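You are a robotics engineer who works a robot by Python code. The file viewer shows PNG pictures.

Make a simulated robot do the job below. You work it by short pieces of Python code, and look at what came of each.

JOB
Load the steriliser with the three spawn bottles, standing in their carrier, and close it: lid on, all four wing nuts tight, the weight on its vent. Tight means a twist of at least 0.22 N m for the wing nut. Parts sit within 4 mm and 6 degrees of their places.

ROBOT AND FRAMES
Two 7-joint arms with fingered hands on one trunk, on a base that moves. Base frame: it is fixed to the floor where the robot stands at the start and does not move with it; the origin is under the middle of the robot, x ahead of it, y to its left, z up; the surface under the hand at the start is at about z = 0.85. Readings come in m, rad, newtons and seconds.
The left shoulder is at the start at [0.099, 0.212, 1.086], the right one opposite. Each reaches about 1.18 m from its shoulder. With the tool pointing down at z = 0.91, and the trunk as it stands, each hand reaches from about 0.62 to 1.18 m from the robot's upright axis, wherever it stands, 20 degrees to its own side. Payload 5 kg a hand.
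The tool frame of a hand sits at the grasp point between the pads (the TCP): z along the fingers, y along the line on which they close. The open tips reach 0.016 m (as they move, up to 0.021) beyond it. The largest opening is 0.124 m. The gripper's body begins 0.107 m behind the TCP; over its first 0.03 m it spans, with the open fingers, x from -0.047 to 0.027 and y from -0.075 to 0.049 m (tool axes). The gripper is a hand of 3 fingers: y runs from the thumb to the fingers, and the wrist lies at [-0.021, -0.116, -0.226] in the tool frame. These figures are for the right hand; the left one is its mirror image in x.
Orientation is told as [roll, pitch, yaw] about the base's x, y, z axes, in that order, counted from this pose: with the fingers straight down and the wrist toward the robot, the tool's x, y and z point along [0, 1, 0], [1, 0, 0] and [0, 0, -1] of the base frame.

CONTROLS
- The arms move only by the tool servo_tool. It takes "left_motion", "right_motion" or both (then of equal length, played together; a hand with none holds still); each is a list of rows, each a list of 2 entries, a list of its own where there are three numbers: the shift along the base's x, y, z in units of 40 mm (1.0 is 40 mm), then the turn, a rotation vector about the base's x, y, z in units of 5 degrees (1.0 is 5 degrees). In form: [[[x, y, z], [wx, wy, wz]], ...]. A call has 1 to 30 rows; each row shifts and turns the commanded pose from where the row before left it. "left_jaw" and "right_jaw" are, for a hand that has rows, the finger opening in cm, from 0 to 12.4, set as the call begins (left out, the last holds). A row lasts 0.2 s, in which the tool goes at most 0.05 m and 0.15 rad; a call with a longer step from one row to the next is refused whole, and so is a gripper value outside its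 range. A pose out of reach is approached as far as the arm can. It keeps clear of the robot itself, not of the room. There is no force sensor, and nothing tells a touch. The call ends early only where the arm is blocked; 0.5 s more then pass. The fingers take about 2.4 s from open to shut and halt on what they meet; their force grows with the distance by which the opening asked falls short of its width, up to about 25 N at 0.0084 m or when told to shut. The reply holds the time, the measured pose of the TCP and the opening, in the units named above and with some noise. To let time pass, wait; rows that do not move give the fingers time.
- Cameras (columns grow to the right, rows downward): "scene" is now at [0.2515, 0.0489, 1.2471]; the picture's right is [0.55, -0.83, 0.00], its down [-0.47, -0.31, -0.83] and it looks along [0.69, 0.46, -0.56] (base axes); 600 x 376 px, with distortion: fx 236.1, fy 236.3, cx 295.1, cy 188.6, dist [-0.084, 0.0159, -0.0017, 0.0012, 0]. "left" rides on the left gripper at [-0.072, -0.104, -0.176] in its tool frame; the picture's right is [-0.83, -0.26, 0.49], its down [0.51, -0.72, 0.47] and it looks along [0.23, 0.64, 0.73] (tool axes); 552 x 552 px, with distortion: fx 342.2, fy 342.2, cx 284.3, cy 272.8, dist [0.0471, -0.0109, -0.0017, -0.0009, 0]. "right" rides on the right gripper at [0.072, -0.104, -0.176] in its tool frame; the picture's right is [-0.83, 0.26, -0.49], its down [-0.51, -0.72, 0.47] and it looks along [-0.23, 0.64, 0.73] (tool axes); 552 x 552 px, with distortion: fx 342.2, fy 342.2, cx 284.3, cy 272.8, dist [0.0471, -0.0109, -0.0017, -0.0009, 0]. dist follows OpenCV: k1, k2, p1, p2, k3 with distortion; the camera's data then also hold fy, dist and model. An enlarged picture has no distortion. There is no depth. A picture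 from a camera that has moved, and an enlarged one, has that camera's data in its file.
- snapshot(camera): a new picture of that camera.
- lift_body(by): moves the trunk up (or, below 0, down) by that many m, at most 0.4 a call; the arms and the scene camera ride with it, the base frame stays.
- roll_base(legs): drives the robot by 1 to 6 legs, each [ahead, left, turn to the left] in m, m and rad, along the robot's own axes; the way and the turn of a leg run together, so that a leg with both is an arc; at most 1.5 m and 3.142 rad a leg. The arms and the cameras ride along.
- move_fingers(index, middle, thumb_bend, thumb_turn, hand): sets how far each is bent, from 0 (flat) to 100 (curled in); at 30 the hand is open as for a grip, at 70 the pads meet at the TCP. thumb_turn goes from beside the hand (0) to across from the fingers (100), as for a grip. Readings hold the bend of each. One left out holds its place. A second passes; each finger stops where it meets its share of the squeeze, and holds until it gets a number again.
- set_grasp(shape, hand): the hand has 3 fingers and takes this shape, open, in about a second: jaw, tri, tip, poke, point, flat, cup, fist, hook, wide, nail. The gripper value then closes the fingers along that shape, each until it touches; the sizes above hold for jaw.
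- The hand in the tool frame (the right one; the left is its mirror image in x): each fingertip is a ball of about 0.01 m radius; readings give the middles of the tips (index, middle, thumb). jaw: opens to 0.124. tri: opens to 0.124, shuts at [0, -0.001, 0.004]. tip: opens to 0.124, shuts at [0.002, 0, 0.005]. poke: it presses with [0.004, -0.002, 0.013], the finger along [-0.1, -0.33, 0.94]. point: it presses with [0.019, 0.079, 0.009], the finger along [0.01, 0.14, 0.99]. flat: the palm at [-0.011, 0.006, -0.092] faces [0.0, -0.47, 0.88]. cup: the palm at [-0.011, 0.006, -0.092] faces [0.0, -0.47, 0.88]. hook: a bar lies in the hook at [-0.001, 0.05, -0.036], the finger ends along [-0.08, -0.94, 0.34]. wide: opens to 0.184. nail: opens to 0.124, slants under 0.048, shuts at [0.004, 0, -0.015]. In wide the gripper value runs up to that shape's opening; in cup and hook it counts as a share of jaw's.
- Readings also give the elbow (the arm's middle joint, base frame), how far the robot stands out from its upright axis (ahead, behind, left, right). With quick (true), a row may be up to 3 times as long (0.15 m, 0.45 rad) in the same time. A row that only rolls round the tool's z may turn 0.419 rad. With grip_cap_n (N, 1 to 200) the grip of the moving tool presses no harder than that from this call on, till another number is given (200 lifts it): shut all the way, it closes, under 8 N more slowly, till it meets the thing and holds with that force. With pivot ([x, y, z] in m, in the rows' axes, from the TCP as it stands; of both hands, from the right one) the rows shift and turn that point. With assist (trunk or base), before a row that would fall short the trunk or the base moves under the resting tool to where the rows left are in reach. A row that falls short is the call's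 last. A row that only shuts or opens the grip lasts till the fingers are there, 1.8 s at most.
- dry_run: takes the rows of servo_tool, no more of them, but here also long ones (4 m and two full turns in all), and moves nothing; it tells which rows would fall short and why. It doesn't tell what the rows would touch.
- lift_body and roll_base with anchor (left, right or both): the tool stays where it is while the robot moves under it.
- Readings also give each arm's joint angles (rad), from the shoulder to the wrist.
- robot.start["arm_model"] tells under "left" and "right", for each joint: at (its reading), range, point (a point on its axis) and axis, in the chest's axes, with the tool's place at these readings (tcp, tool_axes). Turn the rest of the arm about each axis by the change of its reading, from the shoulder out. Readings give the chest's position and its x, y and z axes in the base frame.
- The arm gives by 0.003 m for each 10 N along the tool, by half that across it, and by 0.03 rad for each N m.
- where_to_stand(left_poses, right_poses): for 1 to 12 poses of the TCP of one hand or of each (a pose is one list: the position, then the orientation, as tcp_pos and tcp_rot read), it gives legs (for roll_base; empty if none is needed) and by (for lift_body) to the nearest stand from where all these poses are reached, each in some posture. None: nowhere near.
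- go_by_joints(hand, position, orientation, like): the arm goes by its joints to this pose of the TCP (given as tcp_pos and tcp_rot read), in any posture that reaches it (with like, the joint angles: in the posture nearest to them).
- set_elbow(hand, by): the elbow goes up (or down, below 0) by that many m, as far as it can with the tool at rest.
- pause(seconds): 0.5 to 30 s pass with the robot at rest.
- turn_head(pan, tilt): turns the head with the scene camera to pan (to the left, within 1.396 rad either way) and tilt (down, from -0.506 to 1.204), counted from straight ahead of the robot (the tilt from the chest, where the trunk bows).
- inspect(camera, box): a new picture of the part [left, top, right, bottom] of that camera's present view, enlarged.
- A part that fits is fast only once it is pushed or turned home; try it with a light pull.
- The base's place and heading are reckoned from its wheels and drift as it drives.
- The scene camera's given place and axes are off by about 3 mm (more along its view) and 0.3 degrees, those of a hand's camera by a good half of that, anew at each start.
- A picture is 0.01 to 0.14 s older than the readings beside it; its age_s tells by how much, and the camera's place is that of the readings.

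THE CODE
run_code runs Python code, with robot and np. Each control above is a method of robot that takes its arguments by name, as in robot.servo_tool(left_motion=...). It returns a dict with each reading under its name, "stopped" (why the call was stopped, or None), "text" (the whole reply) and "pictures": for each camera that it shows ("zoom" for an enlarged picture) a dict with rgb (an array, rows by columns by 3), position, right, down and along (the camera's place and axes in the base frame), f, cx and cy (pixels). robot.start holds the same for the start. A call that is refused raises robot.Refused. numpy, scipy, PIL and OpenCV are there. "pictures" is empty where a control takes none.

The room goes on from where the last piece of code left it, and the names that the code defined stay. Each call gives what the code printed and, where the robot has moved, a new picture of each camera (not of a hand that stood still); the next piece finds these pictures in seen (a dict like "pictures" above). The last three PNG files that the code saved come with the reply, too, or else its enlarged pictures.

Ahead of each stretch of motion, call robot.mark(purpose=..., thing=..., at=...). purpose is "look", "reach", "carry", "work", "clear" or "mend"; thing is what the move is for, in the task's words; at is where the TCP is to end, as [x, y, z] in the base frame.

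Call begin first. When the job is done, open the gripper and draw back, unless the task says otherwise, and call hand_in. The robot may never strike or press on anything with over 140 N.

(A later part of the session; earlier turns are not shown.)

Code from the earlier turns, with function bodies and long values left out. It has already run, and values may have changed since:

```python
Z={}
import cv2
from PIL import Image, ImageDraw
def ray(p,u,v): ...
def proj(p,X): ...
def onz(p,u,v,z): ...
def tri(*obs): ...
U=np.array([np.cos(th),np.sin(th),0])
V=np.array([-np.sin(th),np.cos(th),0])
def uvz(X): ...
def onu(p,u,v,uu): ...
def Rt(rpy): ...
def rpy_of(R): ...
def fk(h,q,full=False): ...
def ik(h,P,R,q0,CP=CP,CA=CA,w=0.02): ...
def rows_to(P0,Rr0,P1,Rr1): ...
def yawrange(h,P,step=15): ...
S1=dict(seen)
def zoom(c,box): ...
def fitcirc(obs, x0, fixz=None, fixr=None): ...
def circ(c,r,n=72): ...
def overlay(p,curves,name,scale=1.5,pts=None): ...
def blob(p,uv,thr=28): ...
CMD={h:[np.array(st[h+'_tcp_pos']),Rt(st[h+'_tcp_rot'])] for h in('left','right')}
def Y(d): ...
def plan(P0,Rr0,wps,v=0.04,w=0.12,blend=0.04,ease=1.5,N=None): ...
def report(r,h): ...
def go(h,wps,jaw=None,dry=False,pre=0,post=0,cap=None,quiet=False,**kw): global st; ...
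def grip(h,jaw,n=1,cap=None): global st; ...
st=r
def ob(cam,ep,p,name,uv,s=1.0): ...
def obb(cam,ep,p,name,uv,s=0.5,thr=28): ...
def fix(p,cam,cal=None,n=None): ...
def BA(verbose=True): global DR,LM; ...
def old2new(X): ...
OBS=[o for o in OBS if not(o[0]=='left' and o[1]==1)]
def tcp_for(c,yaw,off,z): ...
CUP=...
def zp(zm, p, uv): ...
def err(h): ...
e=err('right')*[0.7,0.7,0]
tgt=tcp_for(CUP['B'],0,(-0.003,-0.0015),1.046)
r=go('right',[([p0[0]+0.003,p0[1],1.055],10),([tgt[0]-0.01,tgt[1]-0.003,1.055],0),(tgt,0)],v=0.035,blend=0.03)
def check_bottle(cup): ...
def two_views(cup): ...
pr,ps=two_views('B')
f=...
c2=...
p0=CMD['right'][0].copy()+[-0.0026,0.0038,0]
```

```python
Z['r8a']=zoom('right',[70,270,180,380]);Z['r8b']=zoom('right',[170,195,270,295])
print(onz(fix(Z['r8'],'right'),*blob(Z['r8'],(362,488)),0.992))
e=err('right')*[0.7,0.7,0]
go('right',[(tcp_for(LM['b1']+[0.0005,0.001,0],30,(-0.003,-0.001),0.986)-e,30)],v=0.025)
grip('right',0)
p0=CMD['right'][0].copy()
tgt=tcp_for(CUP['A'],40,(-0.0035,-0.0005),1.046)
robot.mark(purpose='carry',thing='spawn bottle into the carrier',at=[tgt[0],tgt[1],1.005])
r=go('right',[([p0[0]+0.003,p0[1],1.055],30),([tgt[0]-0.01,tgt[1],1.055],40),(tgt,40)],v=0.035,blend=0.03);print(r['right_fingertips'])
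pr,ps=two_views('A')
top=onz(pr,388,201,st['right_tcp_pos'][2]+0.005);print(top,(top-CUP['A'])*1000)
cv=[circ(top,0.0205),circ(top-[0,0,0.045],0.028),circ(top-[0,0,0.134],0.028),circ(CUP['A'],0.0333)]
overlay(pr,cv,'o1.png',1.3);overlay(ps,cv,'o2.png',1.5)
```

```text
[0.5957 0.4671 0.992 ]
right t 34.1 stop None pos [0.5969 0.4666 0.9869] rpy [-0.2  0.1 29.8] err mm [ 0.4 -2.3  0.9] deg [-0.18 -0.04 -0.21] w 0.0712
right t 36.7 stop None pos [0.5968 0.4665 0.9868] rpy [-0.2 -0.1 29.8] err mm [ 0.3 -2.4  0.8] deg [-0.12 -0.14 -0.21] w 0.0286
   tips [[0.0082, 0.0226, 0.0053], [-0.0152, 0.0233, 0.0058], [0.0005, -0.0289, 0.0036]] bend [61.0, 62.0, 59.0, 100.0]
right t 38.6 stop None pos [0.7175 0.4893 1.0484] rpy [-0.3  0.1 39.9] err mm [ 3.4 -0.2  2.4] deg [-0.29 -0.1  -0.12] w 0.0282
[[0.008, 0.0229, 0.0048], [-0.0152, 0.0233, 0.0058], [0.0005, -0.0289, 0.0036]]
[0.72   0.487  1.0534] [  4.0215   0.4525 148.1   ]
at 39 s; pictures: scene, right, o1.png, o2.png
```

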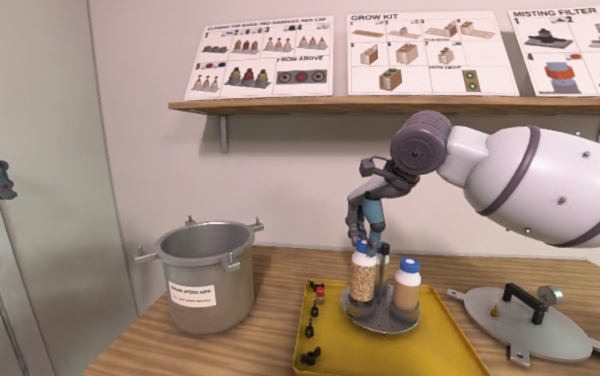

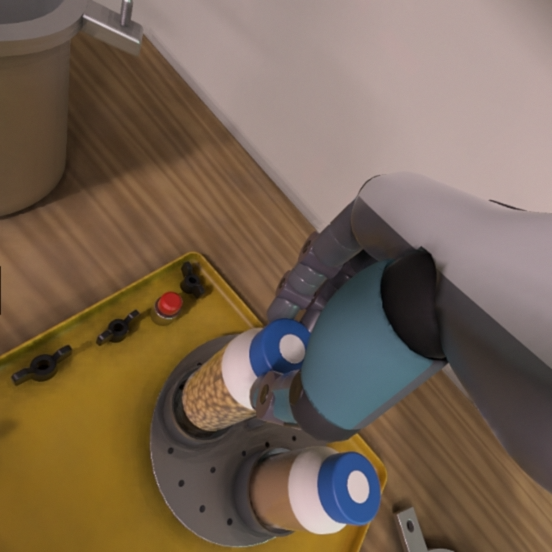

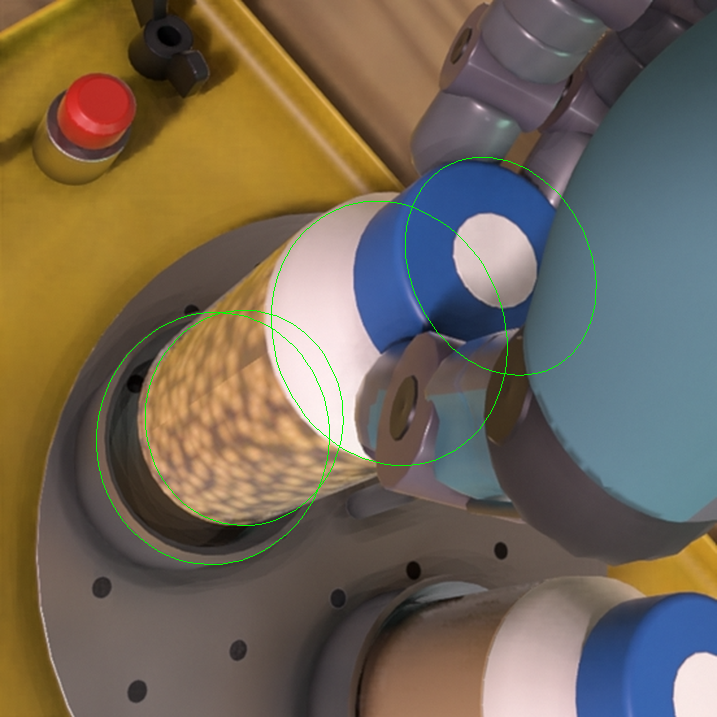

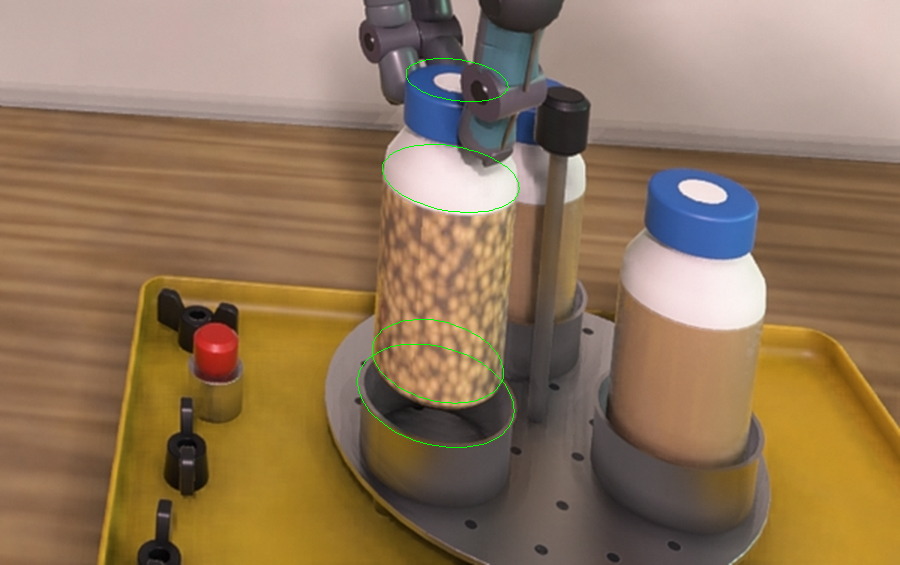

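```python
p0=CMD['right'][0].copy()+[-0.003,-0.0003,0]
go('right',[([p0[0],p0[1],1.043],40),([p0[0],p0[1],1.0045],40)],v=0.010,blend=0.003)
print(st['right_fingertips'])
if abs(err('right')[2])<0.005:
    robot.mark(purpose='clear',thing='spawn bottle',at=[p0[0],p0[1],1.07])
    grip('right',6.2)
    robot.mark(purpose='reach',thing='carrier',at=[0.7585,0.4464,1.03])
    t=tcp_for(LM['knob'],45,(-0.003,-0.001),1.068)
    go('right',[([p0[0],p0[1],1.07],40),(t,45)],jaw=5.6,blend=0.015,v=0.03)
    Z['r9']=zoom('right',[190,270,350,430])
    ps_=robot.snapshot(camera='scene')['pictures']['scene'];c=proj(ps_,LM['knob'])
    Z['s9']=zoom('scene',[c[0]-50,c[1]-30,c[0]+50,c[1]+90])
    Z['s9p']=zoom('scene',[125,205,275,340])
```

```text
right t 40.2 stop None pos [0.7133 0.4894 1.0084] rpy [-0.4 -0.1 39.8] err mm [2.2 0.2 3.9] deg [-0.27 -0.3  -0.18] w 0.0282
[[0.008, 0.0229, 0.0048], [-0.0152, 0.0233, 0.0058], [0.0005, -0.0289, 0.0036]]
right t 41.8 stop None pos [0.7127 0.4898 1.007 ] rpy [-0.4  0.1 39.8] err mm [1.6 0.6 2.5] deg [-0.34 -0.21 -0.18] w 0.0616
   tips [[0.0091, 0.0401, 0.0055], [-0.0153, 0.0408, 0.0052], [0.0004, -0.043, 0.0042]] bend [50.0, 50.0, 51.0, 100.0]
right t 43.5 stop None pos [0.7586 0.4499 1.0704] rpy [-0.2  0.1 45. ] err mm [1.5 0.6 2.4] deg [-0.2  -0.12  0.03] w 0.0557
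at 44 s; pictures: scene, right, 115_zoom.png, 117_zoom.png, 118_zoom.png
```

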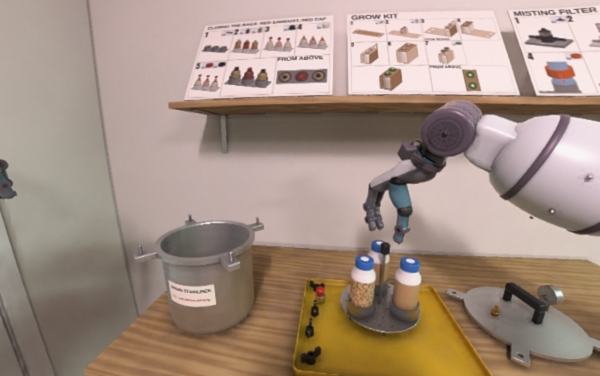

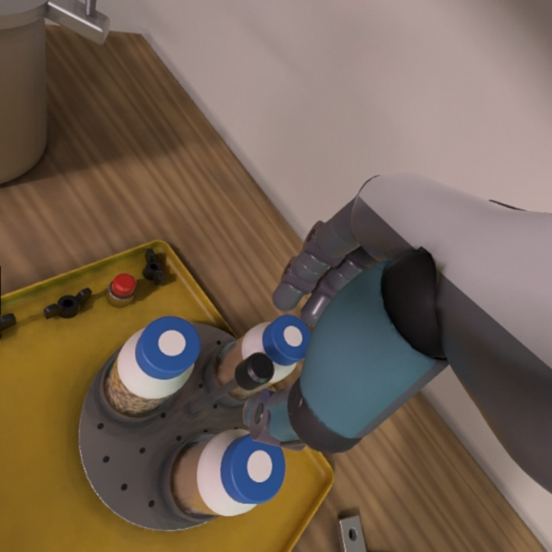

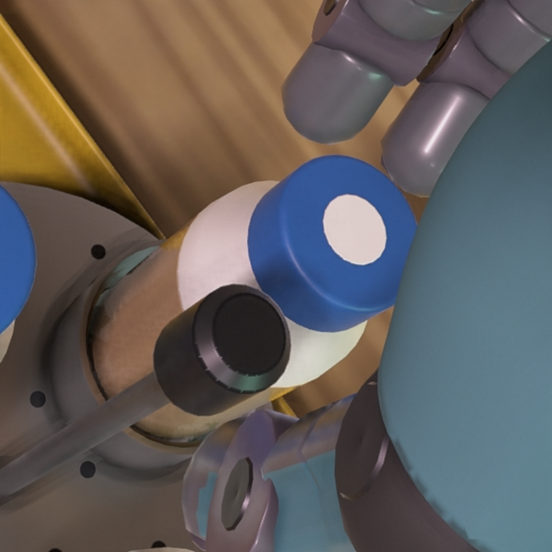

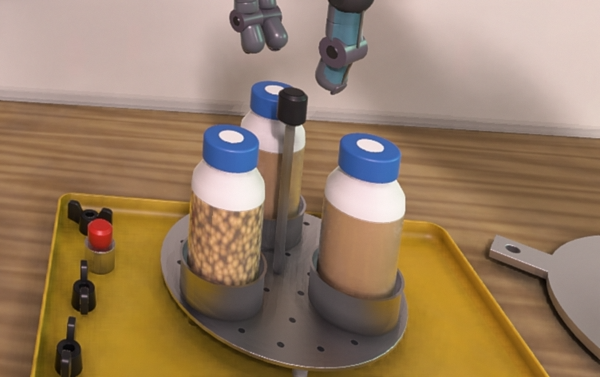

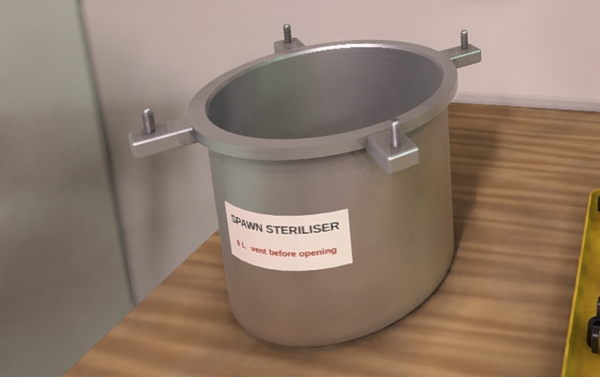

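```python
pr=fix(Z['r9'],'right');ps=fix(Z['s9'],'scene');rr=fix(seen['right'],'right')
print('knob',tri((pr,250,333),(ps,293,92)),onz(pr,250,333,1.0371))
print('capA',tri((rr,*blob(rr,(172,342))),(ps,231,136)),'capB',tri((rr,*blob(rr,(260,466))),(ps,369,144)))
print('knob edge',fitcirc([(pr,[(155,360),(170,395),(205,415)]),(ps,[(279,116),(292,125),(305,120)])],[0.7585,0.4464,1.016,0.012]))
p3=fix(Z['s3_pot'],'scene');l3=fix(Z['l3_pot'],'left');r1_=fix(S1['right'],'right')
rin=fitcirc([(p3,[(150,192),(200,136),(300,101),(370,92),(460,101),(512,142),(440,207),(330,234),(250,241),(180,228)]),(l3,[(153,300),(200,195),(300,112),(450,52),(200,384),(330,411),(480,399)]),(r1_,[(140,130),(60,180),(80,50),(120,93)])],[0.6,0.84,1.042,0.105]);print('rim in',rin)
rout=fitcirc([(p3,[(122,200),(200,122),(370,86),(480,97),(531,143),(330,253),(230,259),(150,238)]),(l3,[(123,320),(200,160),(330,68),(200,404),(480,423)])],[0.6,0.84,1.042,0.12]);print('rim out',rout)
STUD=np.array([LM[k] for k in('sNL','sFL','sFR','sNR')]);print(STUD.mean(0),np.linalg.norm(STUD-STUD.mean(0),axis=1),np.degrees(np.arctan2(*(STUD-STUD.mean(0))[:,1::-1].T)))
H=np.array([LM[k] for k in('hNL','hFL','hFR','hNR')]);print(H.mean(0),np.linalg.norm(H-H.mean(0),axis=1),np.degrees(np.arctan2(*(H-H.mean(0))[:,1::-1].T)))
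def onv(p,u,v,vv):
    o,d=ray(p,u,v);return o+d*(vv-o@V)/(d@V)
sN=fix(seen['scene'],'scene')
print('shelf corner',tri((sN,170,109),(fix(S1['scene'],'scene'),93,21)),uvz(onv(sN,170,109,0.803)),uvz(onv(fix(S1['scene'],'scene'),93,21,0.803)))
print('bracket bottom',uvz(tri((sN,226,153),(fix(Z['s_sh3'],'scene'),394,309))[0]))
print('bracket front',uvz(onv(fix(Z['s_sh3'],'scene'),75,25,0.745)))
plate=fitcirc([(ps,[(161,265),(200,327),(260,359),(330,367),(390,349),(407,310)]),(rr,[(79,430),(100,495),(170,529),(110,355)])],[0.7585,0.4464,0.876,0.096]);print('plate',plate)
```

```text
knob (array([0.7616, 0.4462, 1.0357]), array([0.3, 0.3])) [0.7608 0.4458 1.0371]
capA (array([0.7161, 0.4856, 1.0116]), array([0.1, 0.1])) capB (array([0.745 , 0.39  , 1.0128]), array([0.5, 0.5]))
knob edge (array([0.7622, 0.4458, 1.0119, 0.0107]), np.float64(0.83))
rim in (array([0.5983, 0.8422, 1.0443, 0.1027]), np.float64(3.24))
rim out (array([0.5983, 0.8385, 1.0466, 0.1177]), np.float64(3.8))
[0.6003 0.8404 1.0634] [0.1423 0.1422 0.1428 0.1435] [ 154.0432   64.1256  -25.4364 -116.0896]
[0.8434 0.1232 0.8667] [0.142  0.1418 0.1425 0.1419] [ 161.8648   71.8776  -18.0864 -108.3075]
shelf corner (array([0.6536, 0.9968, 1.3541]), array([1.4, 1.4])) [0.9647 0.803  1.3613] [0.9588 0.803  1.3612]
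bracket bottom [1.1747 0.7322 1.2186]
bracket front [0.9842 0.745  1.358 ]
plate (array([0.7616, 0.4469, 0.8711, 0.0968]), np.float64(0.92))
at 44 s; pictures: none, as the robot has not moved
```

```python
KN=np.array([0.761,0.446,1.037])
e=err('right')*[0.8,0.8,0.6]
go('right',[(tcp_for(KN,45,(-0.003,-0.001),1.0295)-e,45)],v=0.02)
grip('right',0)
Z['r10']=zoom('right',[200,260,360,420])
ps_=robot.snapshot(camera='scene')['pictures']['scene'];c=proj(ps_,LM['knob'])
Z['s10']=zoom('scene',[c[0]-40,c[1]-25,c[0]+40,c[1]+25])
PC=np.array([0.6003,0.8404,1.044])
p0=CMD['right'][0].copy()
tgt=tcp_for(PC,55,(-0.003,-0.001),1.25)
wp=[(p0+[0,0,0.05],45),(p0-0.05*U+0.03*V+[0,0,0.225],47),(tgt-0.02*U-0.05*V+[0,0,0.005],55),(tgt,55)]
go('right',wp,dry=True,v=0.03)
```

```text
right t 44.7 stop None pos [0.76   0.4492 1.0284] rpy [-0.2  0.1 45. ] err mm [1.6 0.9 0.3] deg [-0.2  -0.12  0.03] w 0.0554
right t 46.7 stop None pos [0.7599 0.4494 1.0282] rpy [-0.2  0.1 45. ] err mm [1.5 1.1 0.1] deg [-0.2  -0.12  0.03] w 0.0122
   tips [[0.0093, 0.0144, 0.0045], [-0.0156, 0.0112, 0.0053], [0.0005, -0.0239, 0.0035]] bend [67.0, 69.0, 63.0, 100.0]
23 every row is in reach
right fingertips at the last pose, as now bent (base frame): [[0.6, 0.86, 1.246], [0.617, 0.843, 1.246], [0.586, 0.824, 1.247]]
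at 47 s; pictures: scene, right, 122_zoom.png, 124_zoom.png
```

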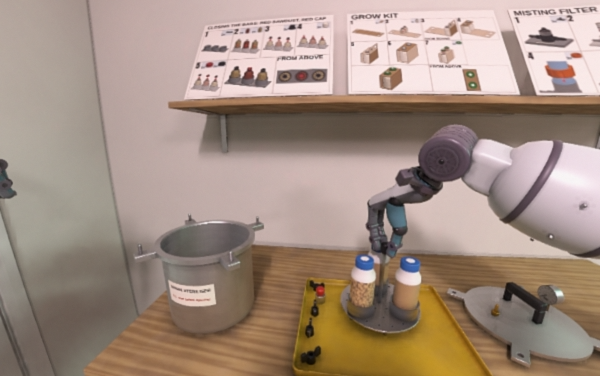

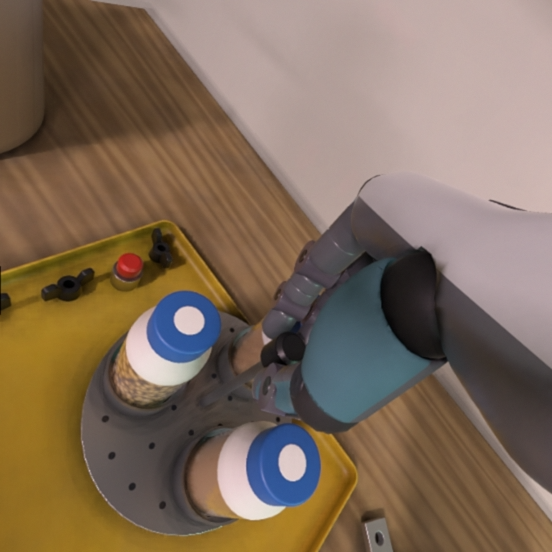

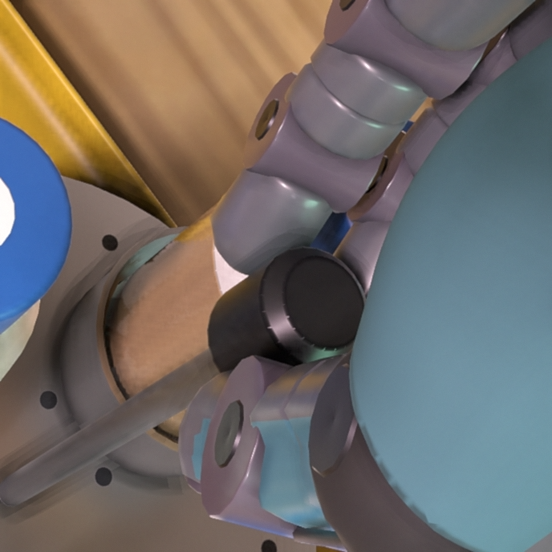

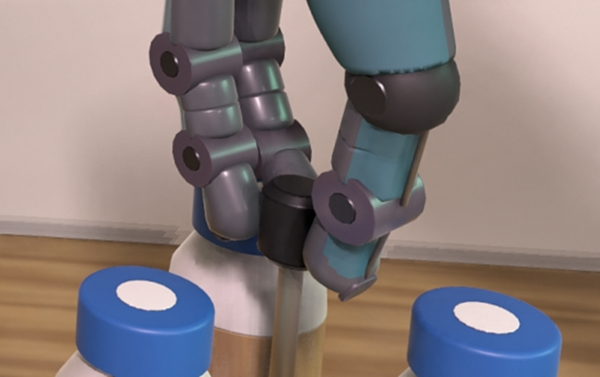

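```python
robot.mark(purpose='carry',thing='carrier with the bottles into the steriliser',at=[0.600,0.840,1.032])
r=go('right',[(p0+[0,0,0.035],45)],v=0.015);print(r['right_fingertips'])
Z['r11']=zoom('right',[200,260,360,420])
Z['s11']=zoom('scene',[325,215,440,345])
```

```text
right t 48.4 stop None pos [0.7597 0.4482 1.0625] rpy [-0.1  0.1 45. ] err mm [ 1.3 -0.1 -0.6] deg [-0.12 -0.04  0.03] w 0.0086
[[0.0073, 0.0112, 0.0037], [-0.0159, 0.0107, 0.0042], [0.0006, -0.0197, 0.0038]]
at 48 s; pictures: scene, right, 128_zoom.png, 129_zoom.png
```

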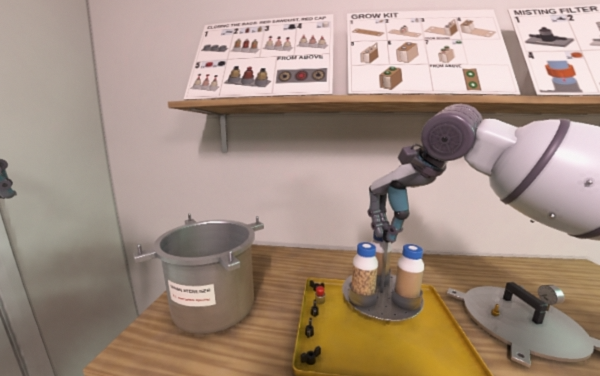

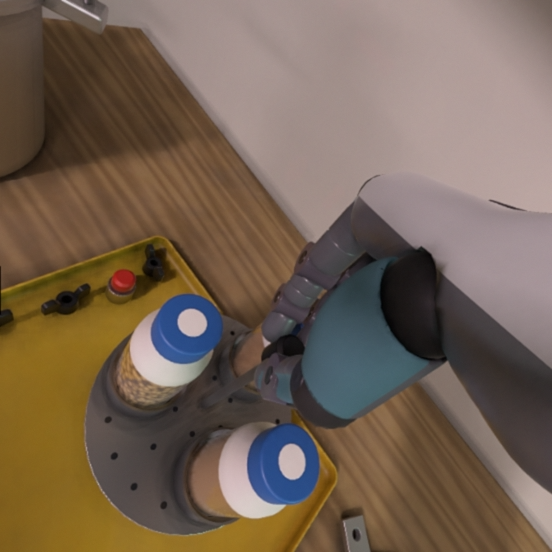

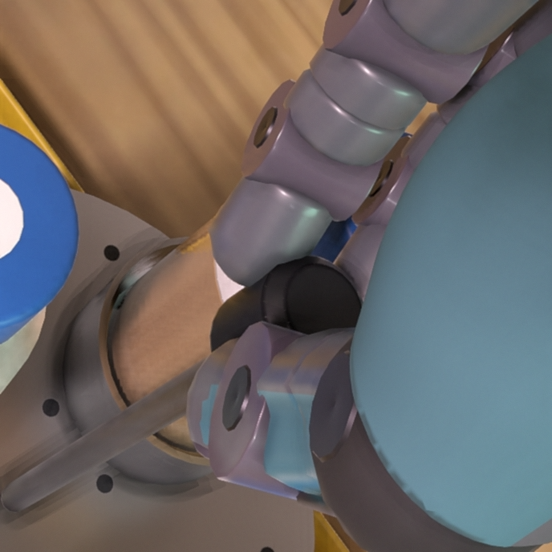

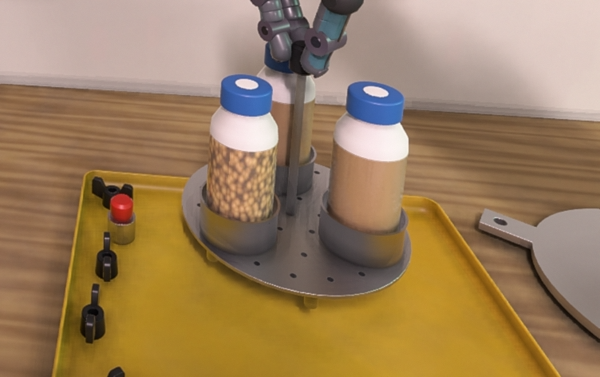

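```python
ps_=robot.snapshot(camera='scene')['pictures']['scene'];c=proj(ps_,np.array([0.761,0.446,1.065]))
Z['s12']=zoom('scene',[c[0]-22,c[1]-14,c[0]+22,c[1]+14])
rr=fix(seen['right'],'right');ps=fix(Z['s11'],'scene')
print('capA',tri((rr,*blob(rr,(192,322))),(ps,*blob(ps,(246,84)))),'capB',tri((rr,*blob(rr,(292,462))),(ps,*blob(ps,(376,91)))))
r=robot.snapshot(camera='right');print({k:v for k,v in r.items() if k not in('pictures','text')})
Image.fromarray(Z['s12']['rgb']).resize((1200,754),Image.LANCZOS).point(lambda x:255*(x/255)**0.6).save('o1.png')
Image.fromarray(Z['s10']['rgb']).resize((1200,754),Image.LANCZOS).point(lambda x:255*(x/255)**0.6).save('o2.png')
```

```text
capA (array([0.7173, 0.4846, 1.0428]), array([0.5, 0.5])) capB (array([0.7468, 0.3887, 1.0425]), array([0.4, 0.4]))
{'stopped': None, 'taken': ''}
at 48 s; pictures: o1.png, o2.png
```

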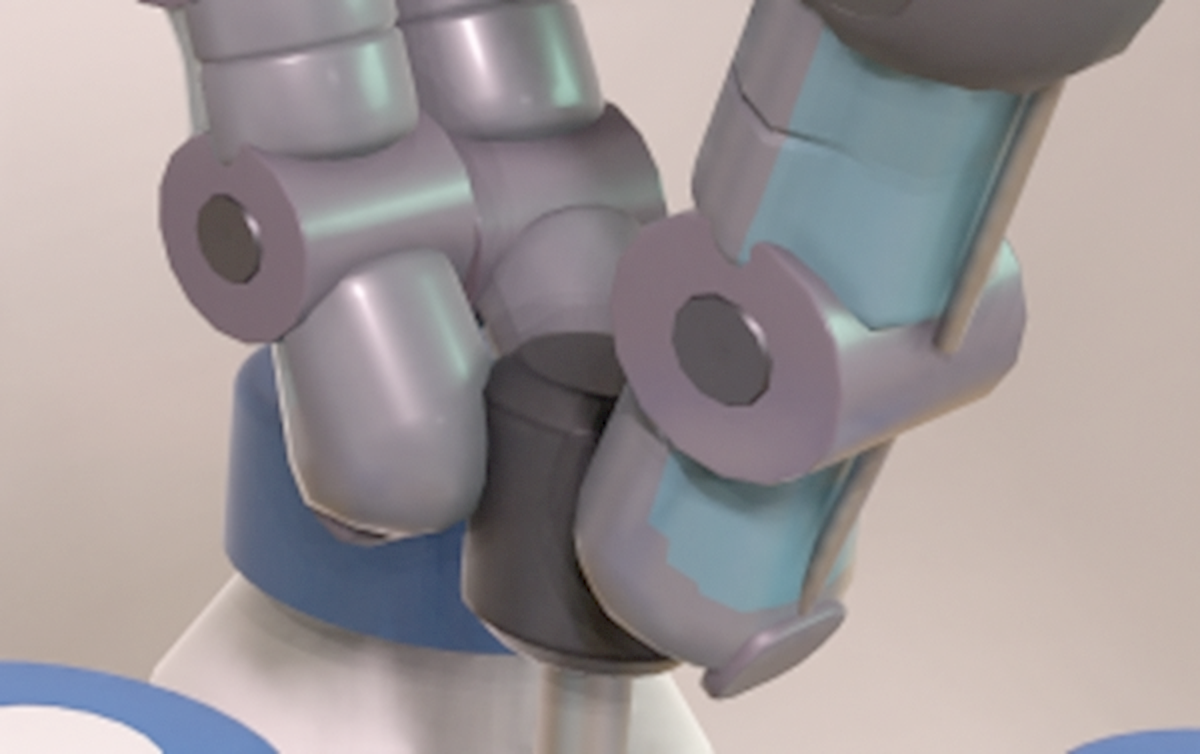

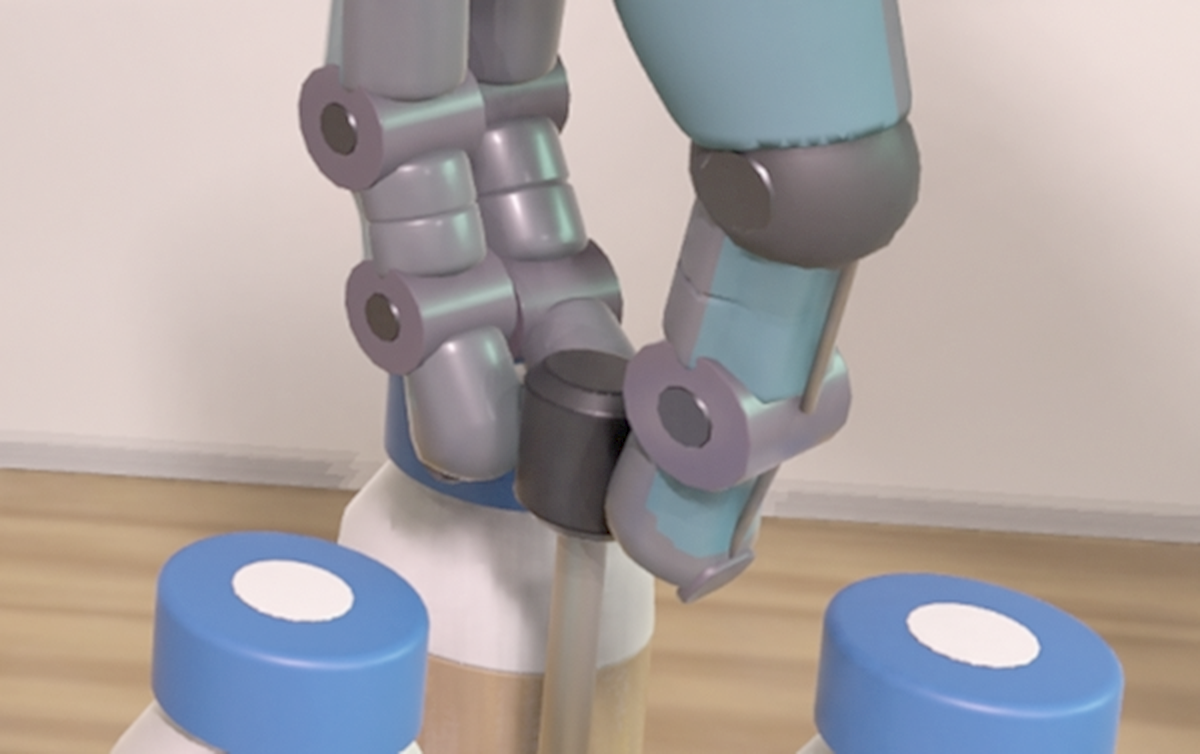

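```python
def caps_in_hand():
    z=zoom('right',[150,280,330,510]);out=[]
    p=robot.snapshot(camera='right')['pictures']['right']
    for uv in [(192,322),(292,462)]:
        out+=list(blob(z,zp(z,p,uv)))
    return np.array(out)
a=caps_in_hand();r=robot.pause(seconds=1.5);b=caps_in_hand();print(a,b,b-a,r['right_gripper_width'],r['right_fingertips'])
```

```text
[158.6063 103.0253 401.1495 437.8873] [155.7415 107.8098 405.5687 437.1694] [-2.8648  4.7845  4.4192 -0.7179] 0.0089 [[0.0073, 0.0112, 0.0037], [-0.0151, 0.0106, 0.0048], [-0.0002, -0.0191, 0.0034]]
at 50 s; pictures: scene, 134_zoom.png, 137_zoom.png
```

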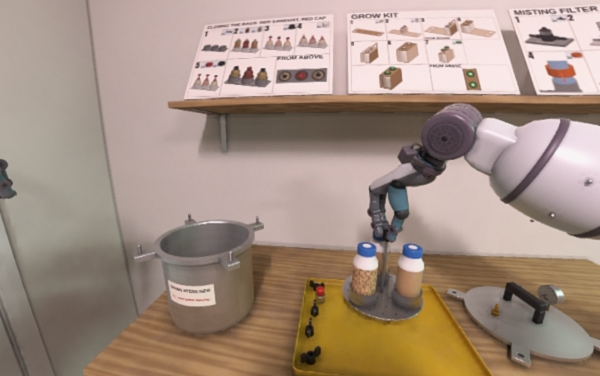

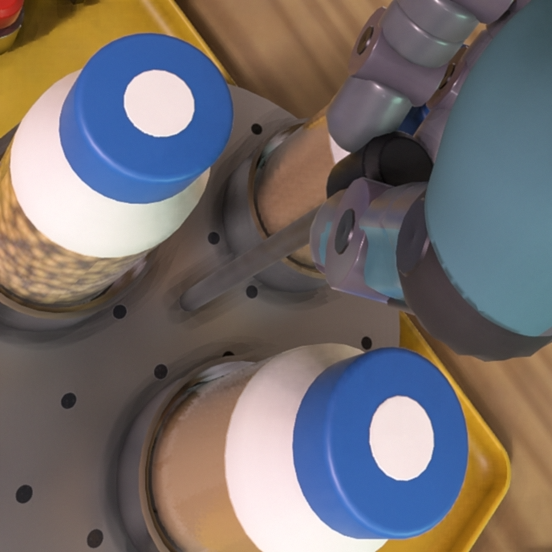

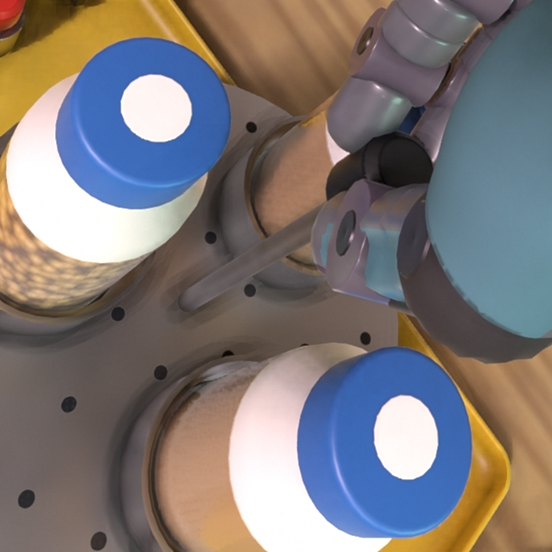

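```python
tgt=tcp_for(PC,55,(-0.003,-0.003),1.254)
wp=[(p0-0.045*U+0.03*V+[0,0,0.228],47),(tgt-0.02*U-0.08*V+[0,0,0.004],54),(tgt,55)]
r=go('right',wp,v=0.026,ease=4,blend=0.07);print(r['right_fingertips'])
Z['r13']=zoom('right',[40,250,342,552])
Z['s13']=zoom('scene',[125,130,275,290])
Z['l13']=zoom('left',[330,0,552,200])
```

```text
right t 56.0 stop None pos [0.6009 0.8457 1.2554] rpy [-0.2  0.1 54.9] err mm [1.3 1.1 1.4] deg [-0.23 -0.12 -0.05] w 0.0084
[[0.0094, 0.0093, 0.0036], [-0.016, 0.0106, 0.0047], [-0.0002, -0.0191, 0.0034]]
at 56 s; pictures: scene, right, 141_zoom.png, 142_zoom.png, 143_zoom.png
```

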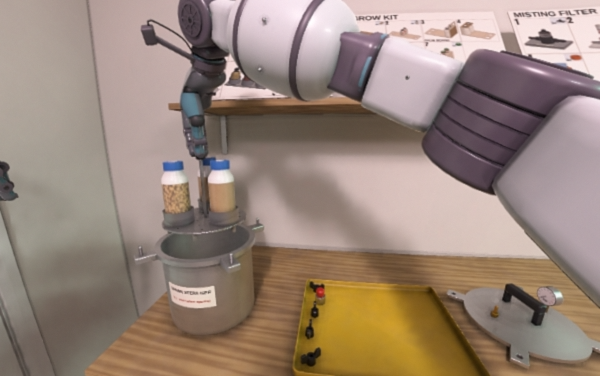

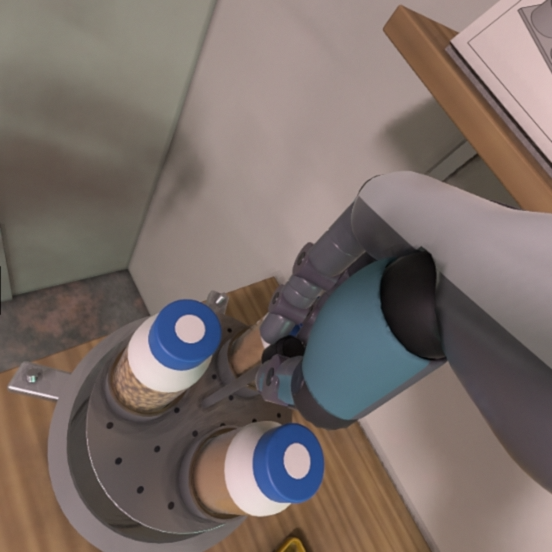

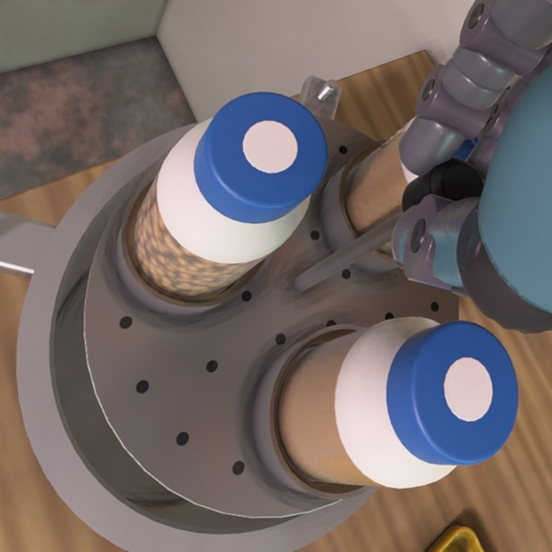

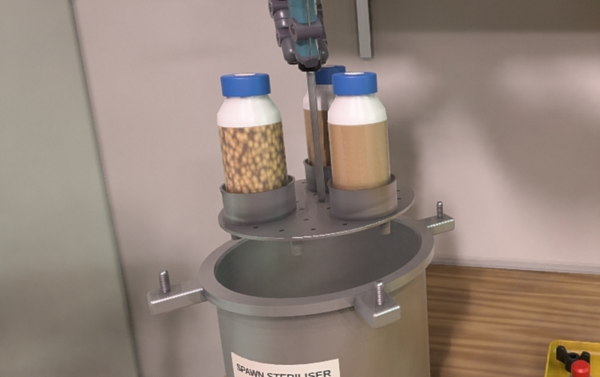

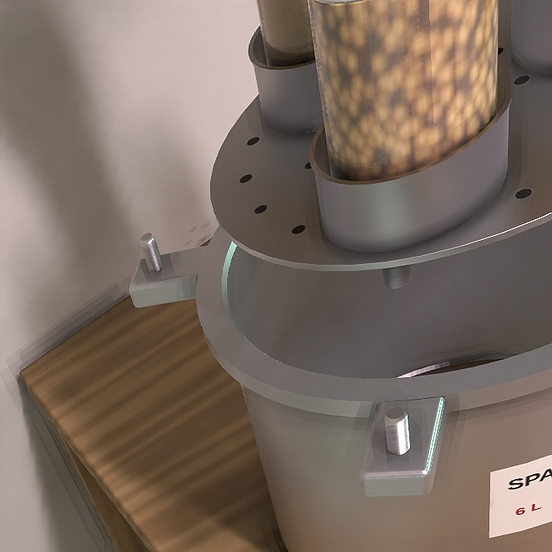

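```python
pr=fix(Z['r13'],'right');ps=fix(Z['s13'],'scene');pl=fix(Z['l13'],'left')
def refine(p,c,r,angs,win=4,sign=0):
    # strongest radial edge near the predicted circle
    g=cv2.GaussianBlur(np.asarray(p['rgb']).astype('float32'),(0,0),0.8);out=[]
    for a in np.radians(angs):
        X=np.array([c[0]+r*np.cos(a),c[1]+r*np.sin(a),c[2]]);q=proj(p,X);t=proj(p,X+1e-4*np.array([-np.sin(a),np.cos(a),0]))-q;t/=np.linalg.norm(t);n=np.array([t[1],-t[0]])
        s=np.arange(-win,win+.01,0.25);P=(q+s[:,None]*n).astype('float32')
        if P.min()<2 or P[:,0].max()>g.shape[1]-2 or P[:,1].max()>g.shape[0]-2: continue
        v=cv2.remap(g,P[None,:,0],P[None,:,1],cv2.INTER_LINEAR)[0];d=np.linalg.norm(np.gradient(v,axis=0),axis=1);out.append(P[np.argmax(d)])
    return np.array(out)
pf=fitcirc([(pr,[(85,320),(100,402),(170,492),(270,517),(340,503),(105,228)]),(ps,[(218,218),(250,236),(300,238),(370,224),(415,198)]),(pl,[(211,185),(240,241),(340,266),(450,255),(540,226),(240,114)])],[0.6,0.84,1.1,0.096]);print('plate',pf)
ri=fitcirc([(pr,[(50,350),(70,440),(150,512),(230,534),(70,260)]),(ps,[(214,270),(240,292),(300,297),(370,282),(421,240)]),(pl,[(222,280),(250,343),(330,378),(440,378),(530,358)])],[0.6,0.84,1.044,0.104]);print('rim in',ri)
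cv=[circ(pf[0][:3],pf[0][3]),circ(ri[0][:3],ri[0][3]),circ(PC,0.119)]+[s for s in STUD]
overlay(pr,cv,'o1.png',1.5);overlay(ps,cv,'o2.png',1.6);overlay(pl,cv,'o3.png',1.5)
```

```text
plate (array([0.6038, 0.842 , 1.0959, 0.0958]), np.float64(1.8))
rim in (array([0.5992, 0.8416, 1.0437, 0.1019]), np.float64(1.84))
at 56 s; pictures: o1.png, o2.png, o3.png
```

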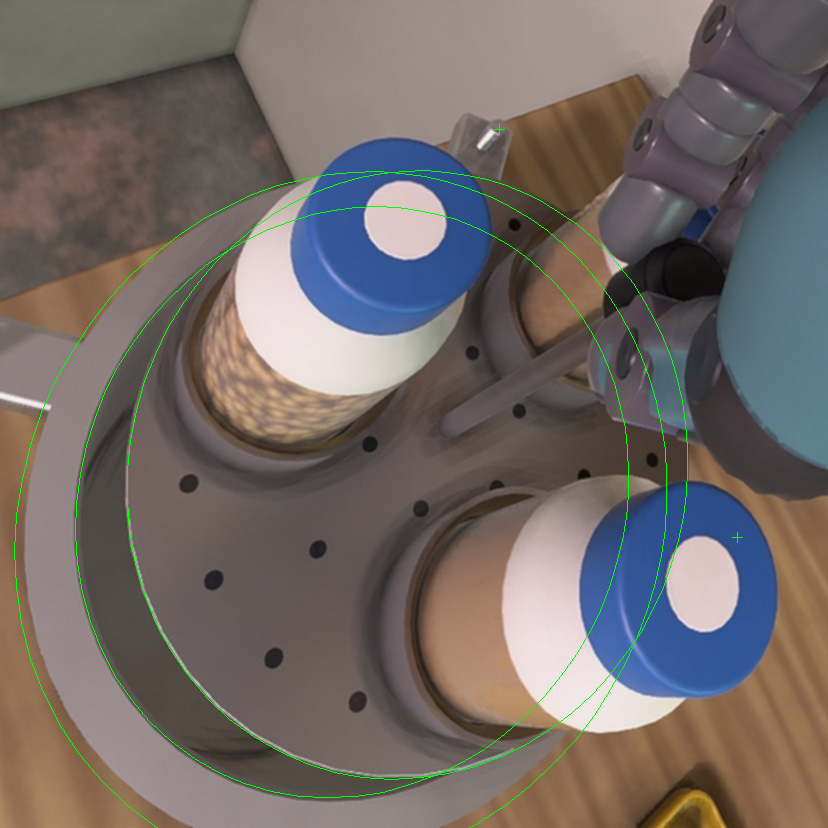

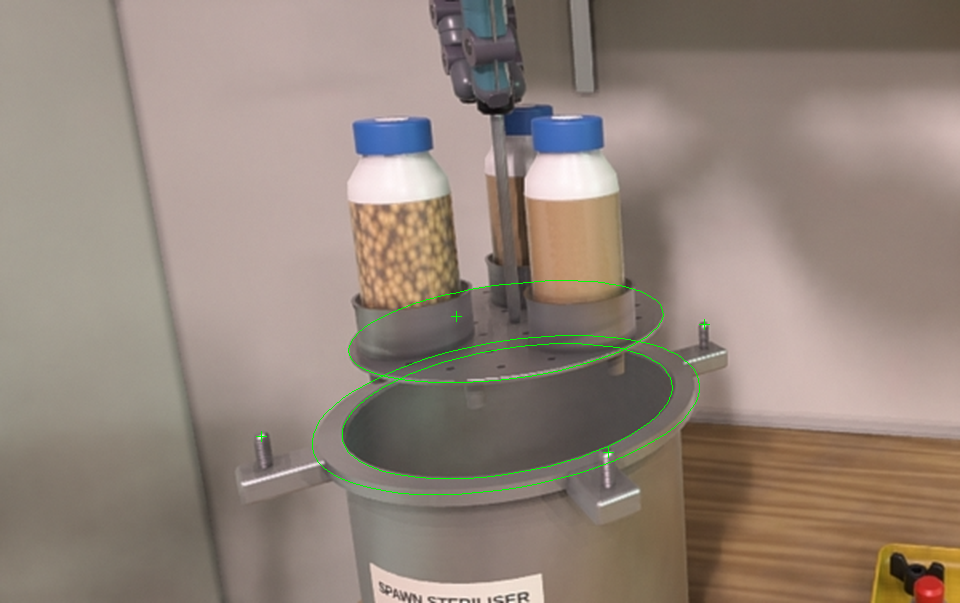

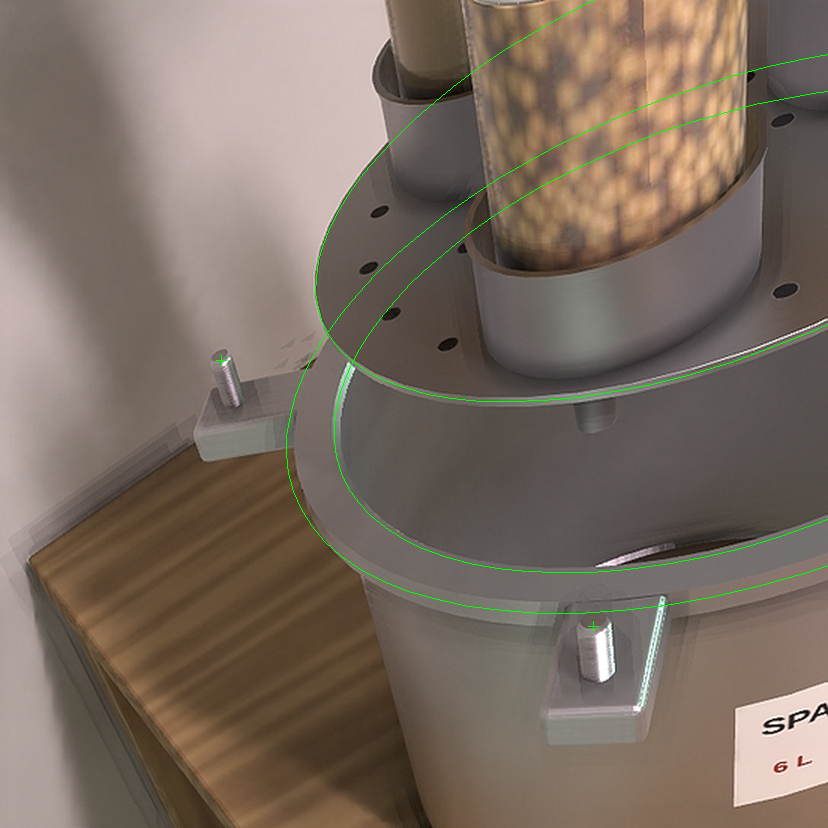

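```python
p1=CMD['right'][0].copy()+[-0.004,-0.0005,0]
r=go('right',[([p1[0],p1[1],1.208],55)],v=0.015,ease=2,post=2);print(r['right_fingertips'])
Z['r14']=zoom('right',[40,250,342,552])
Z['s14']=zoom('scene',[135,190,275,280])
Z['l14']=zoom('left',[370,0,552,182])
for n,k in zip('123',['r14','s14','l14']): Image.fromarray(Z[k]['rgb']).resize((int(Z[k]['rgb'].shape[1]*1.5),int(Z[k]['rgb'].shape[0]*1.5)),Image.LANCZOS).save('o%s.png'%n)
```

```text
right t 57.6 stop None pos [0.5979 0.8455 1.2089] rpy [-0.2  0.1 54.9] err mm [2.3 1.4 0.9] deg [-0.23 -0.12 -0.05] w 0.0083
[[0.0094, 0.0093, 0.0036], [-0.0178, 0.0088, 0.0037], [-0.0002, -0.0191, 0.0034]]
at 58 s; pictures: scene, right, o1.png, o2.png, o3.png
```

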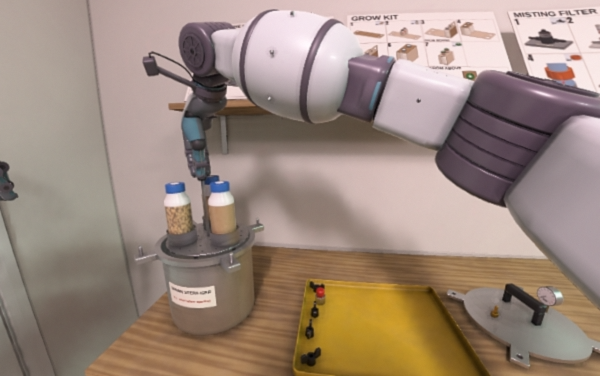

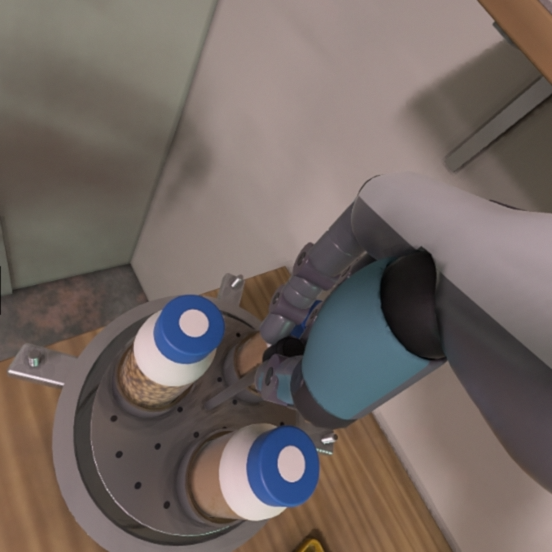

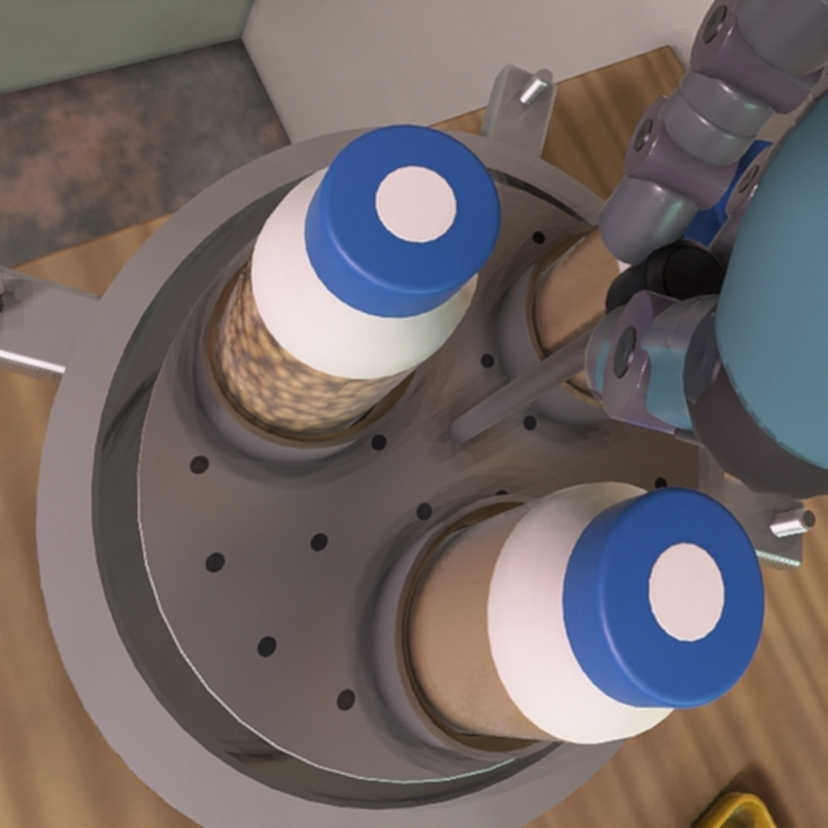

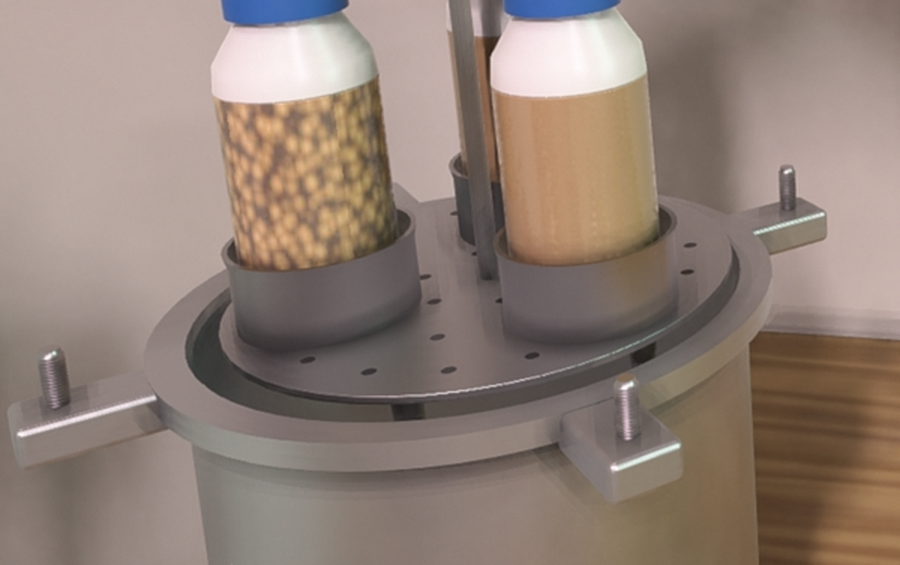

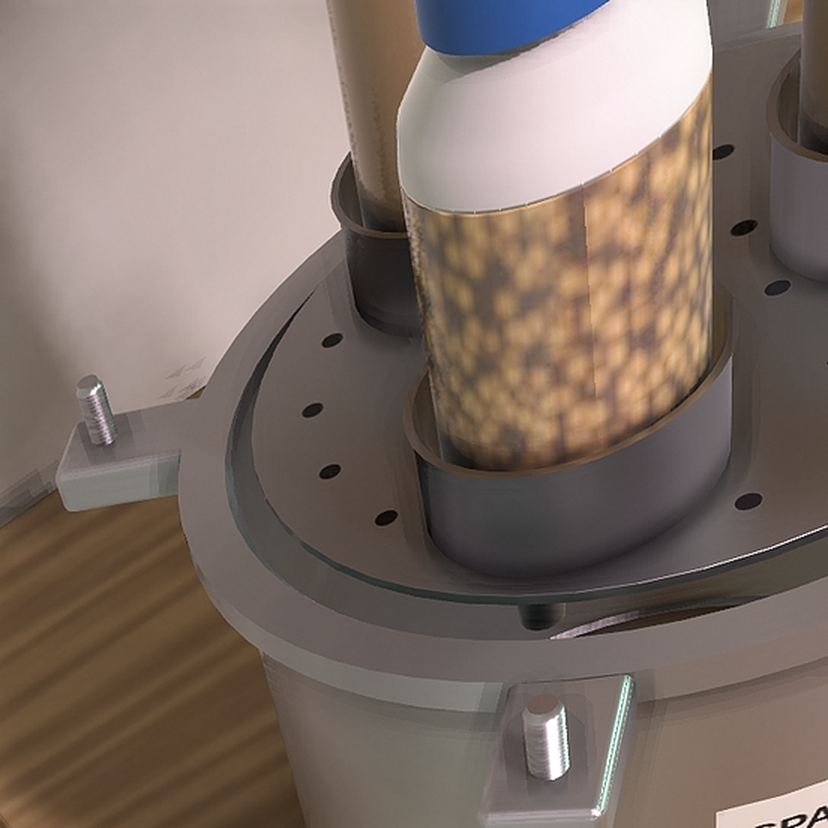

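```python
h=lambda L:(np.array(L,float)+0.5)/1.5-0.5
ob('right',1,Z['r14'],'sFL',h((545,75)),1.0);ob('right',1,Z['r14'],'sFR',h((809,519)),1.0)
for n,uv in [('sNL',(50,350)),('sFR',(787,167)),('sNR',(625,379))]: ob('scene',1,Z['s14'],n,h(uv),0.8)
for n,uv in [('sFL',(89,383)),('sNL',(544,707))]: ob('left',1,Z['l14'],n,h(uv),1.2)
BA()
pr=fix(Z['r14'],'right');ps=fix(Z['s14'],'scene');pl=fix(Z['l14'],'left')
pf=fitcirc([(pr,h([(138,485),(160,595),(250,728),(400,782),(510,762),(170,350)])),(ps,h([(219,335),(260,381),(380,398),(560,371),(700,303),(731,250)])),(pl,h([(252,430),(290,524),(400,580),(560,596),(800,537),(290,330)]))],[0.6,0.84,1.05,0.096]);print('plate',pf)
ri=fitcirc([(pr,h([(92,490),(130,640),(250,772),(400,807),(130,330),(230,216),(540,187)])),(ps,h([(186,350),(230,405),(350,422),(520,408),(680,348),(740,270)])),(pl,h([(226,465),(280,565),(400,624),(560,640),(800,598),(260,360)]))],[0.6,0.84,1.044,0.104]);print('rim in',ri)
STUD=np.array([LM[k] for k in('sNL','sFL','sFR','sNR')]);print(STUD.mean(0))
```

```text
scene [ 1.6 -0.1 -1.3] [ 0.08 -0.06  0.09] sd [1.1 1.3 0.9]
left [-1.2 -0.6 -0.4] [ 0.02 -0.04 -0.2 ] sd [1.2 1.1 1.1]
right [ 1.  -0.3  1.6] [0.23 0.04 0.09] sd [0.9 0.9 1. ]
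drift [-0.001   0.0062 -0.0022] rms 0.54
b1 [0.5979 0.4635 0.9915] [0.7 0.7 1.3]
b2 [0.6087 0.3742 0.9913] [0.7 0.7 1.3]
b3 [0.6524 0.3029 0.9916] [0.8 0.8 1.4]
hFL [0.8895 0.2578 0.8662] [1.7 1.  2. ]
hFR [0.9821 0.0784 0.8642] [3.3 1.5 3. ]
hNL [0.7103 0.1669 0.8664] [1.1 0.9 1.8]
hNR [ 0.8007 -0.0124  0.8664] [2.2 1.3 2.5]
knob [0.76   0.4464 1.0369] [0.9 0.7 1.4]
sFL [0.6634 0.9687 1.0635] [1.1 1.  1.5]
sFR [0.7292 0.7781 1.064 ] [1.1 0.9 1.4]
sNL [0.4733 0.903  1.0632] [0.8 0.9 1.3]
sNR [0.5381 0.7119 1.0644] [1.3 1.3 1.5]
vent [0.8145 0.1836 0.9013] [1.4 1.  1.8]
wtop [0.729  0.5915 0.8935] [0.9 0.8 1.6]
  big right 1 sNR [ 67. 211.] [-0.5 -2.6]
plate (array([0.6049, 0.8387, 1.0479, 0.0957]), np.float64(2.16))
rim in (array([0.6009, 0.8406, 1.0438, 0.1025]), np.float64(2.96))
[0.601  0.8404 1.0638]
at 58 s; pictures: none, as the robot has not moved
```

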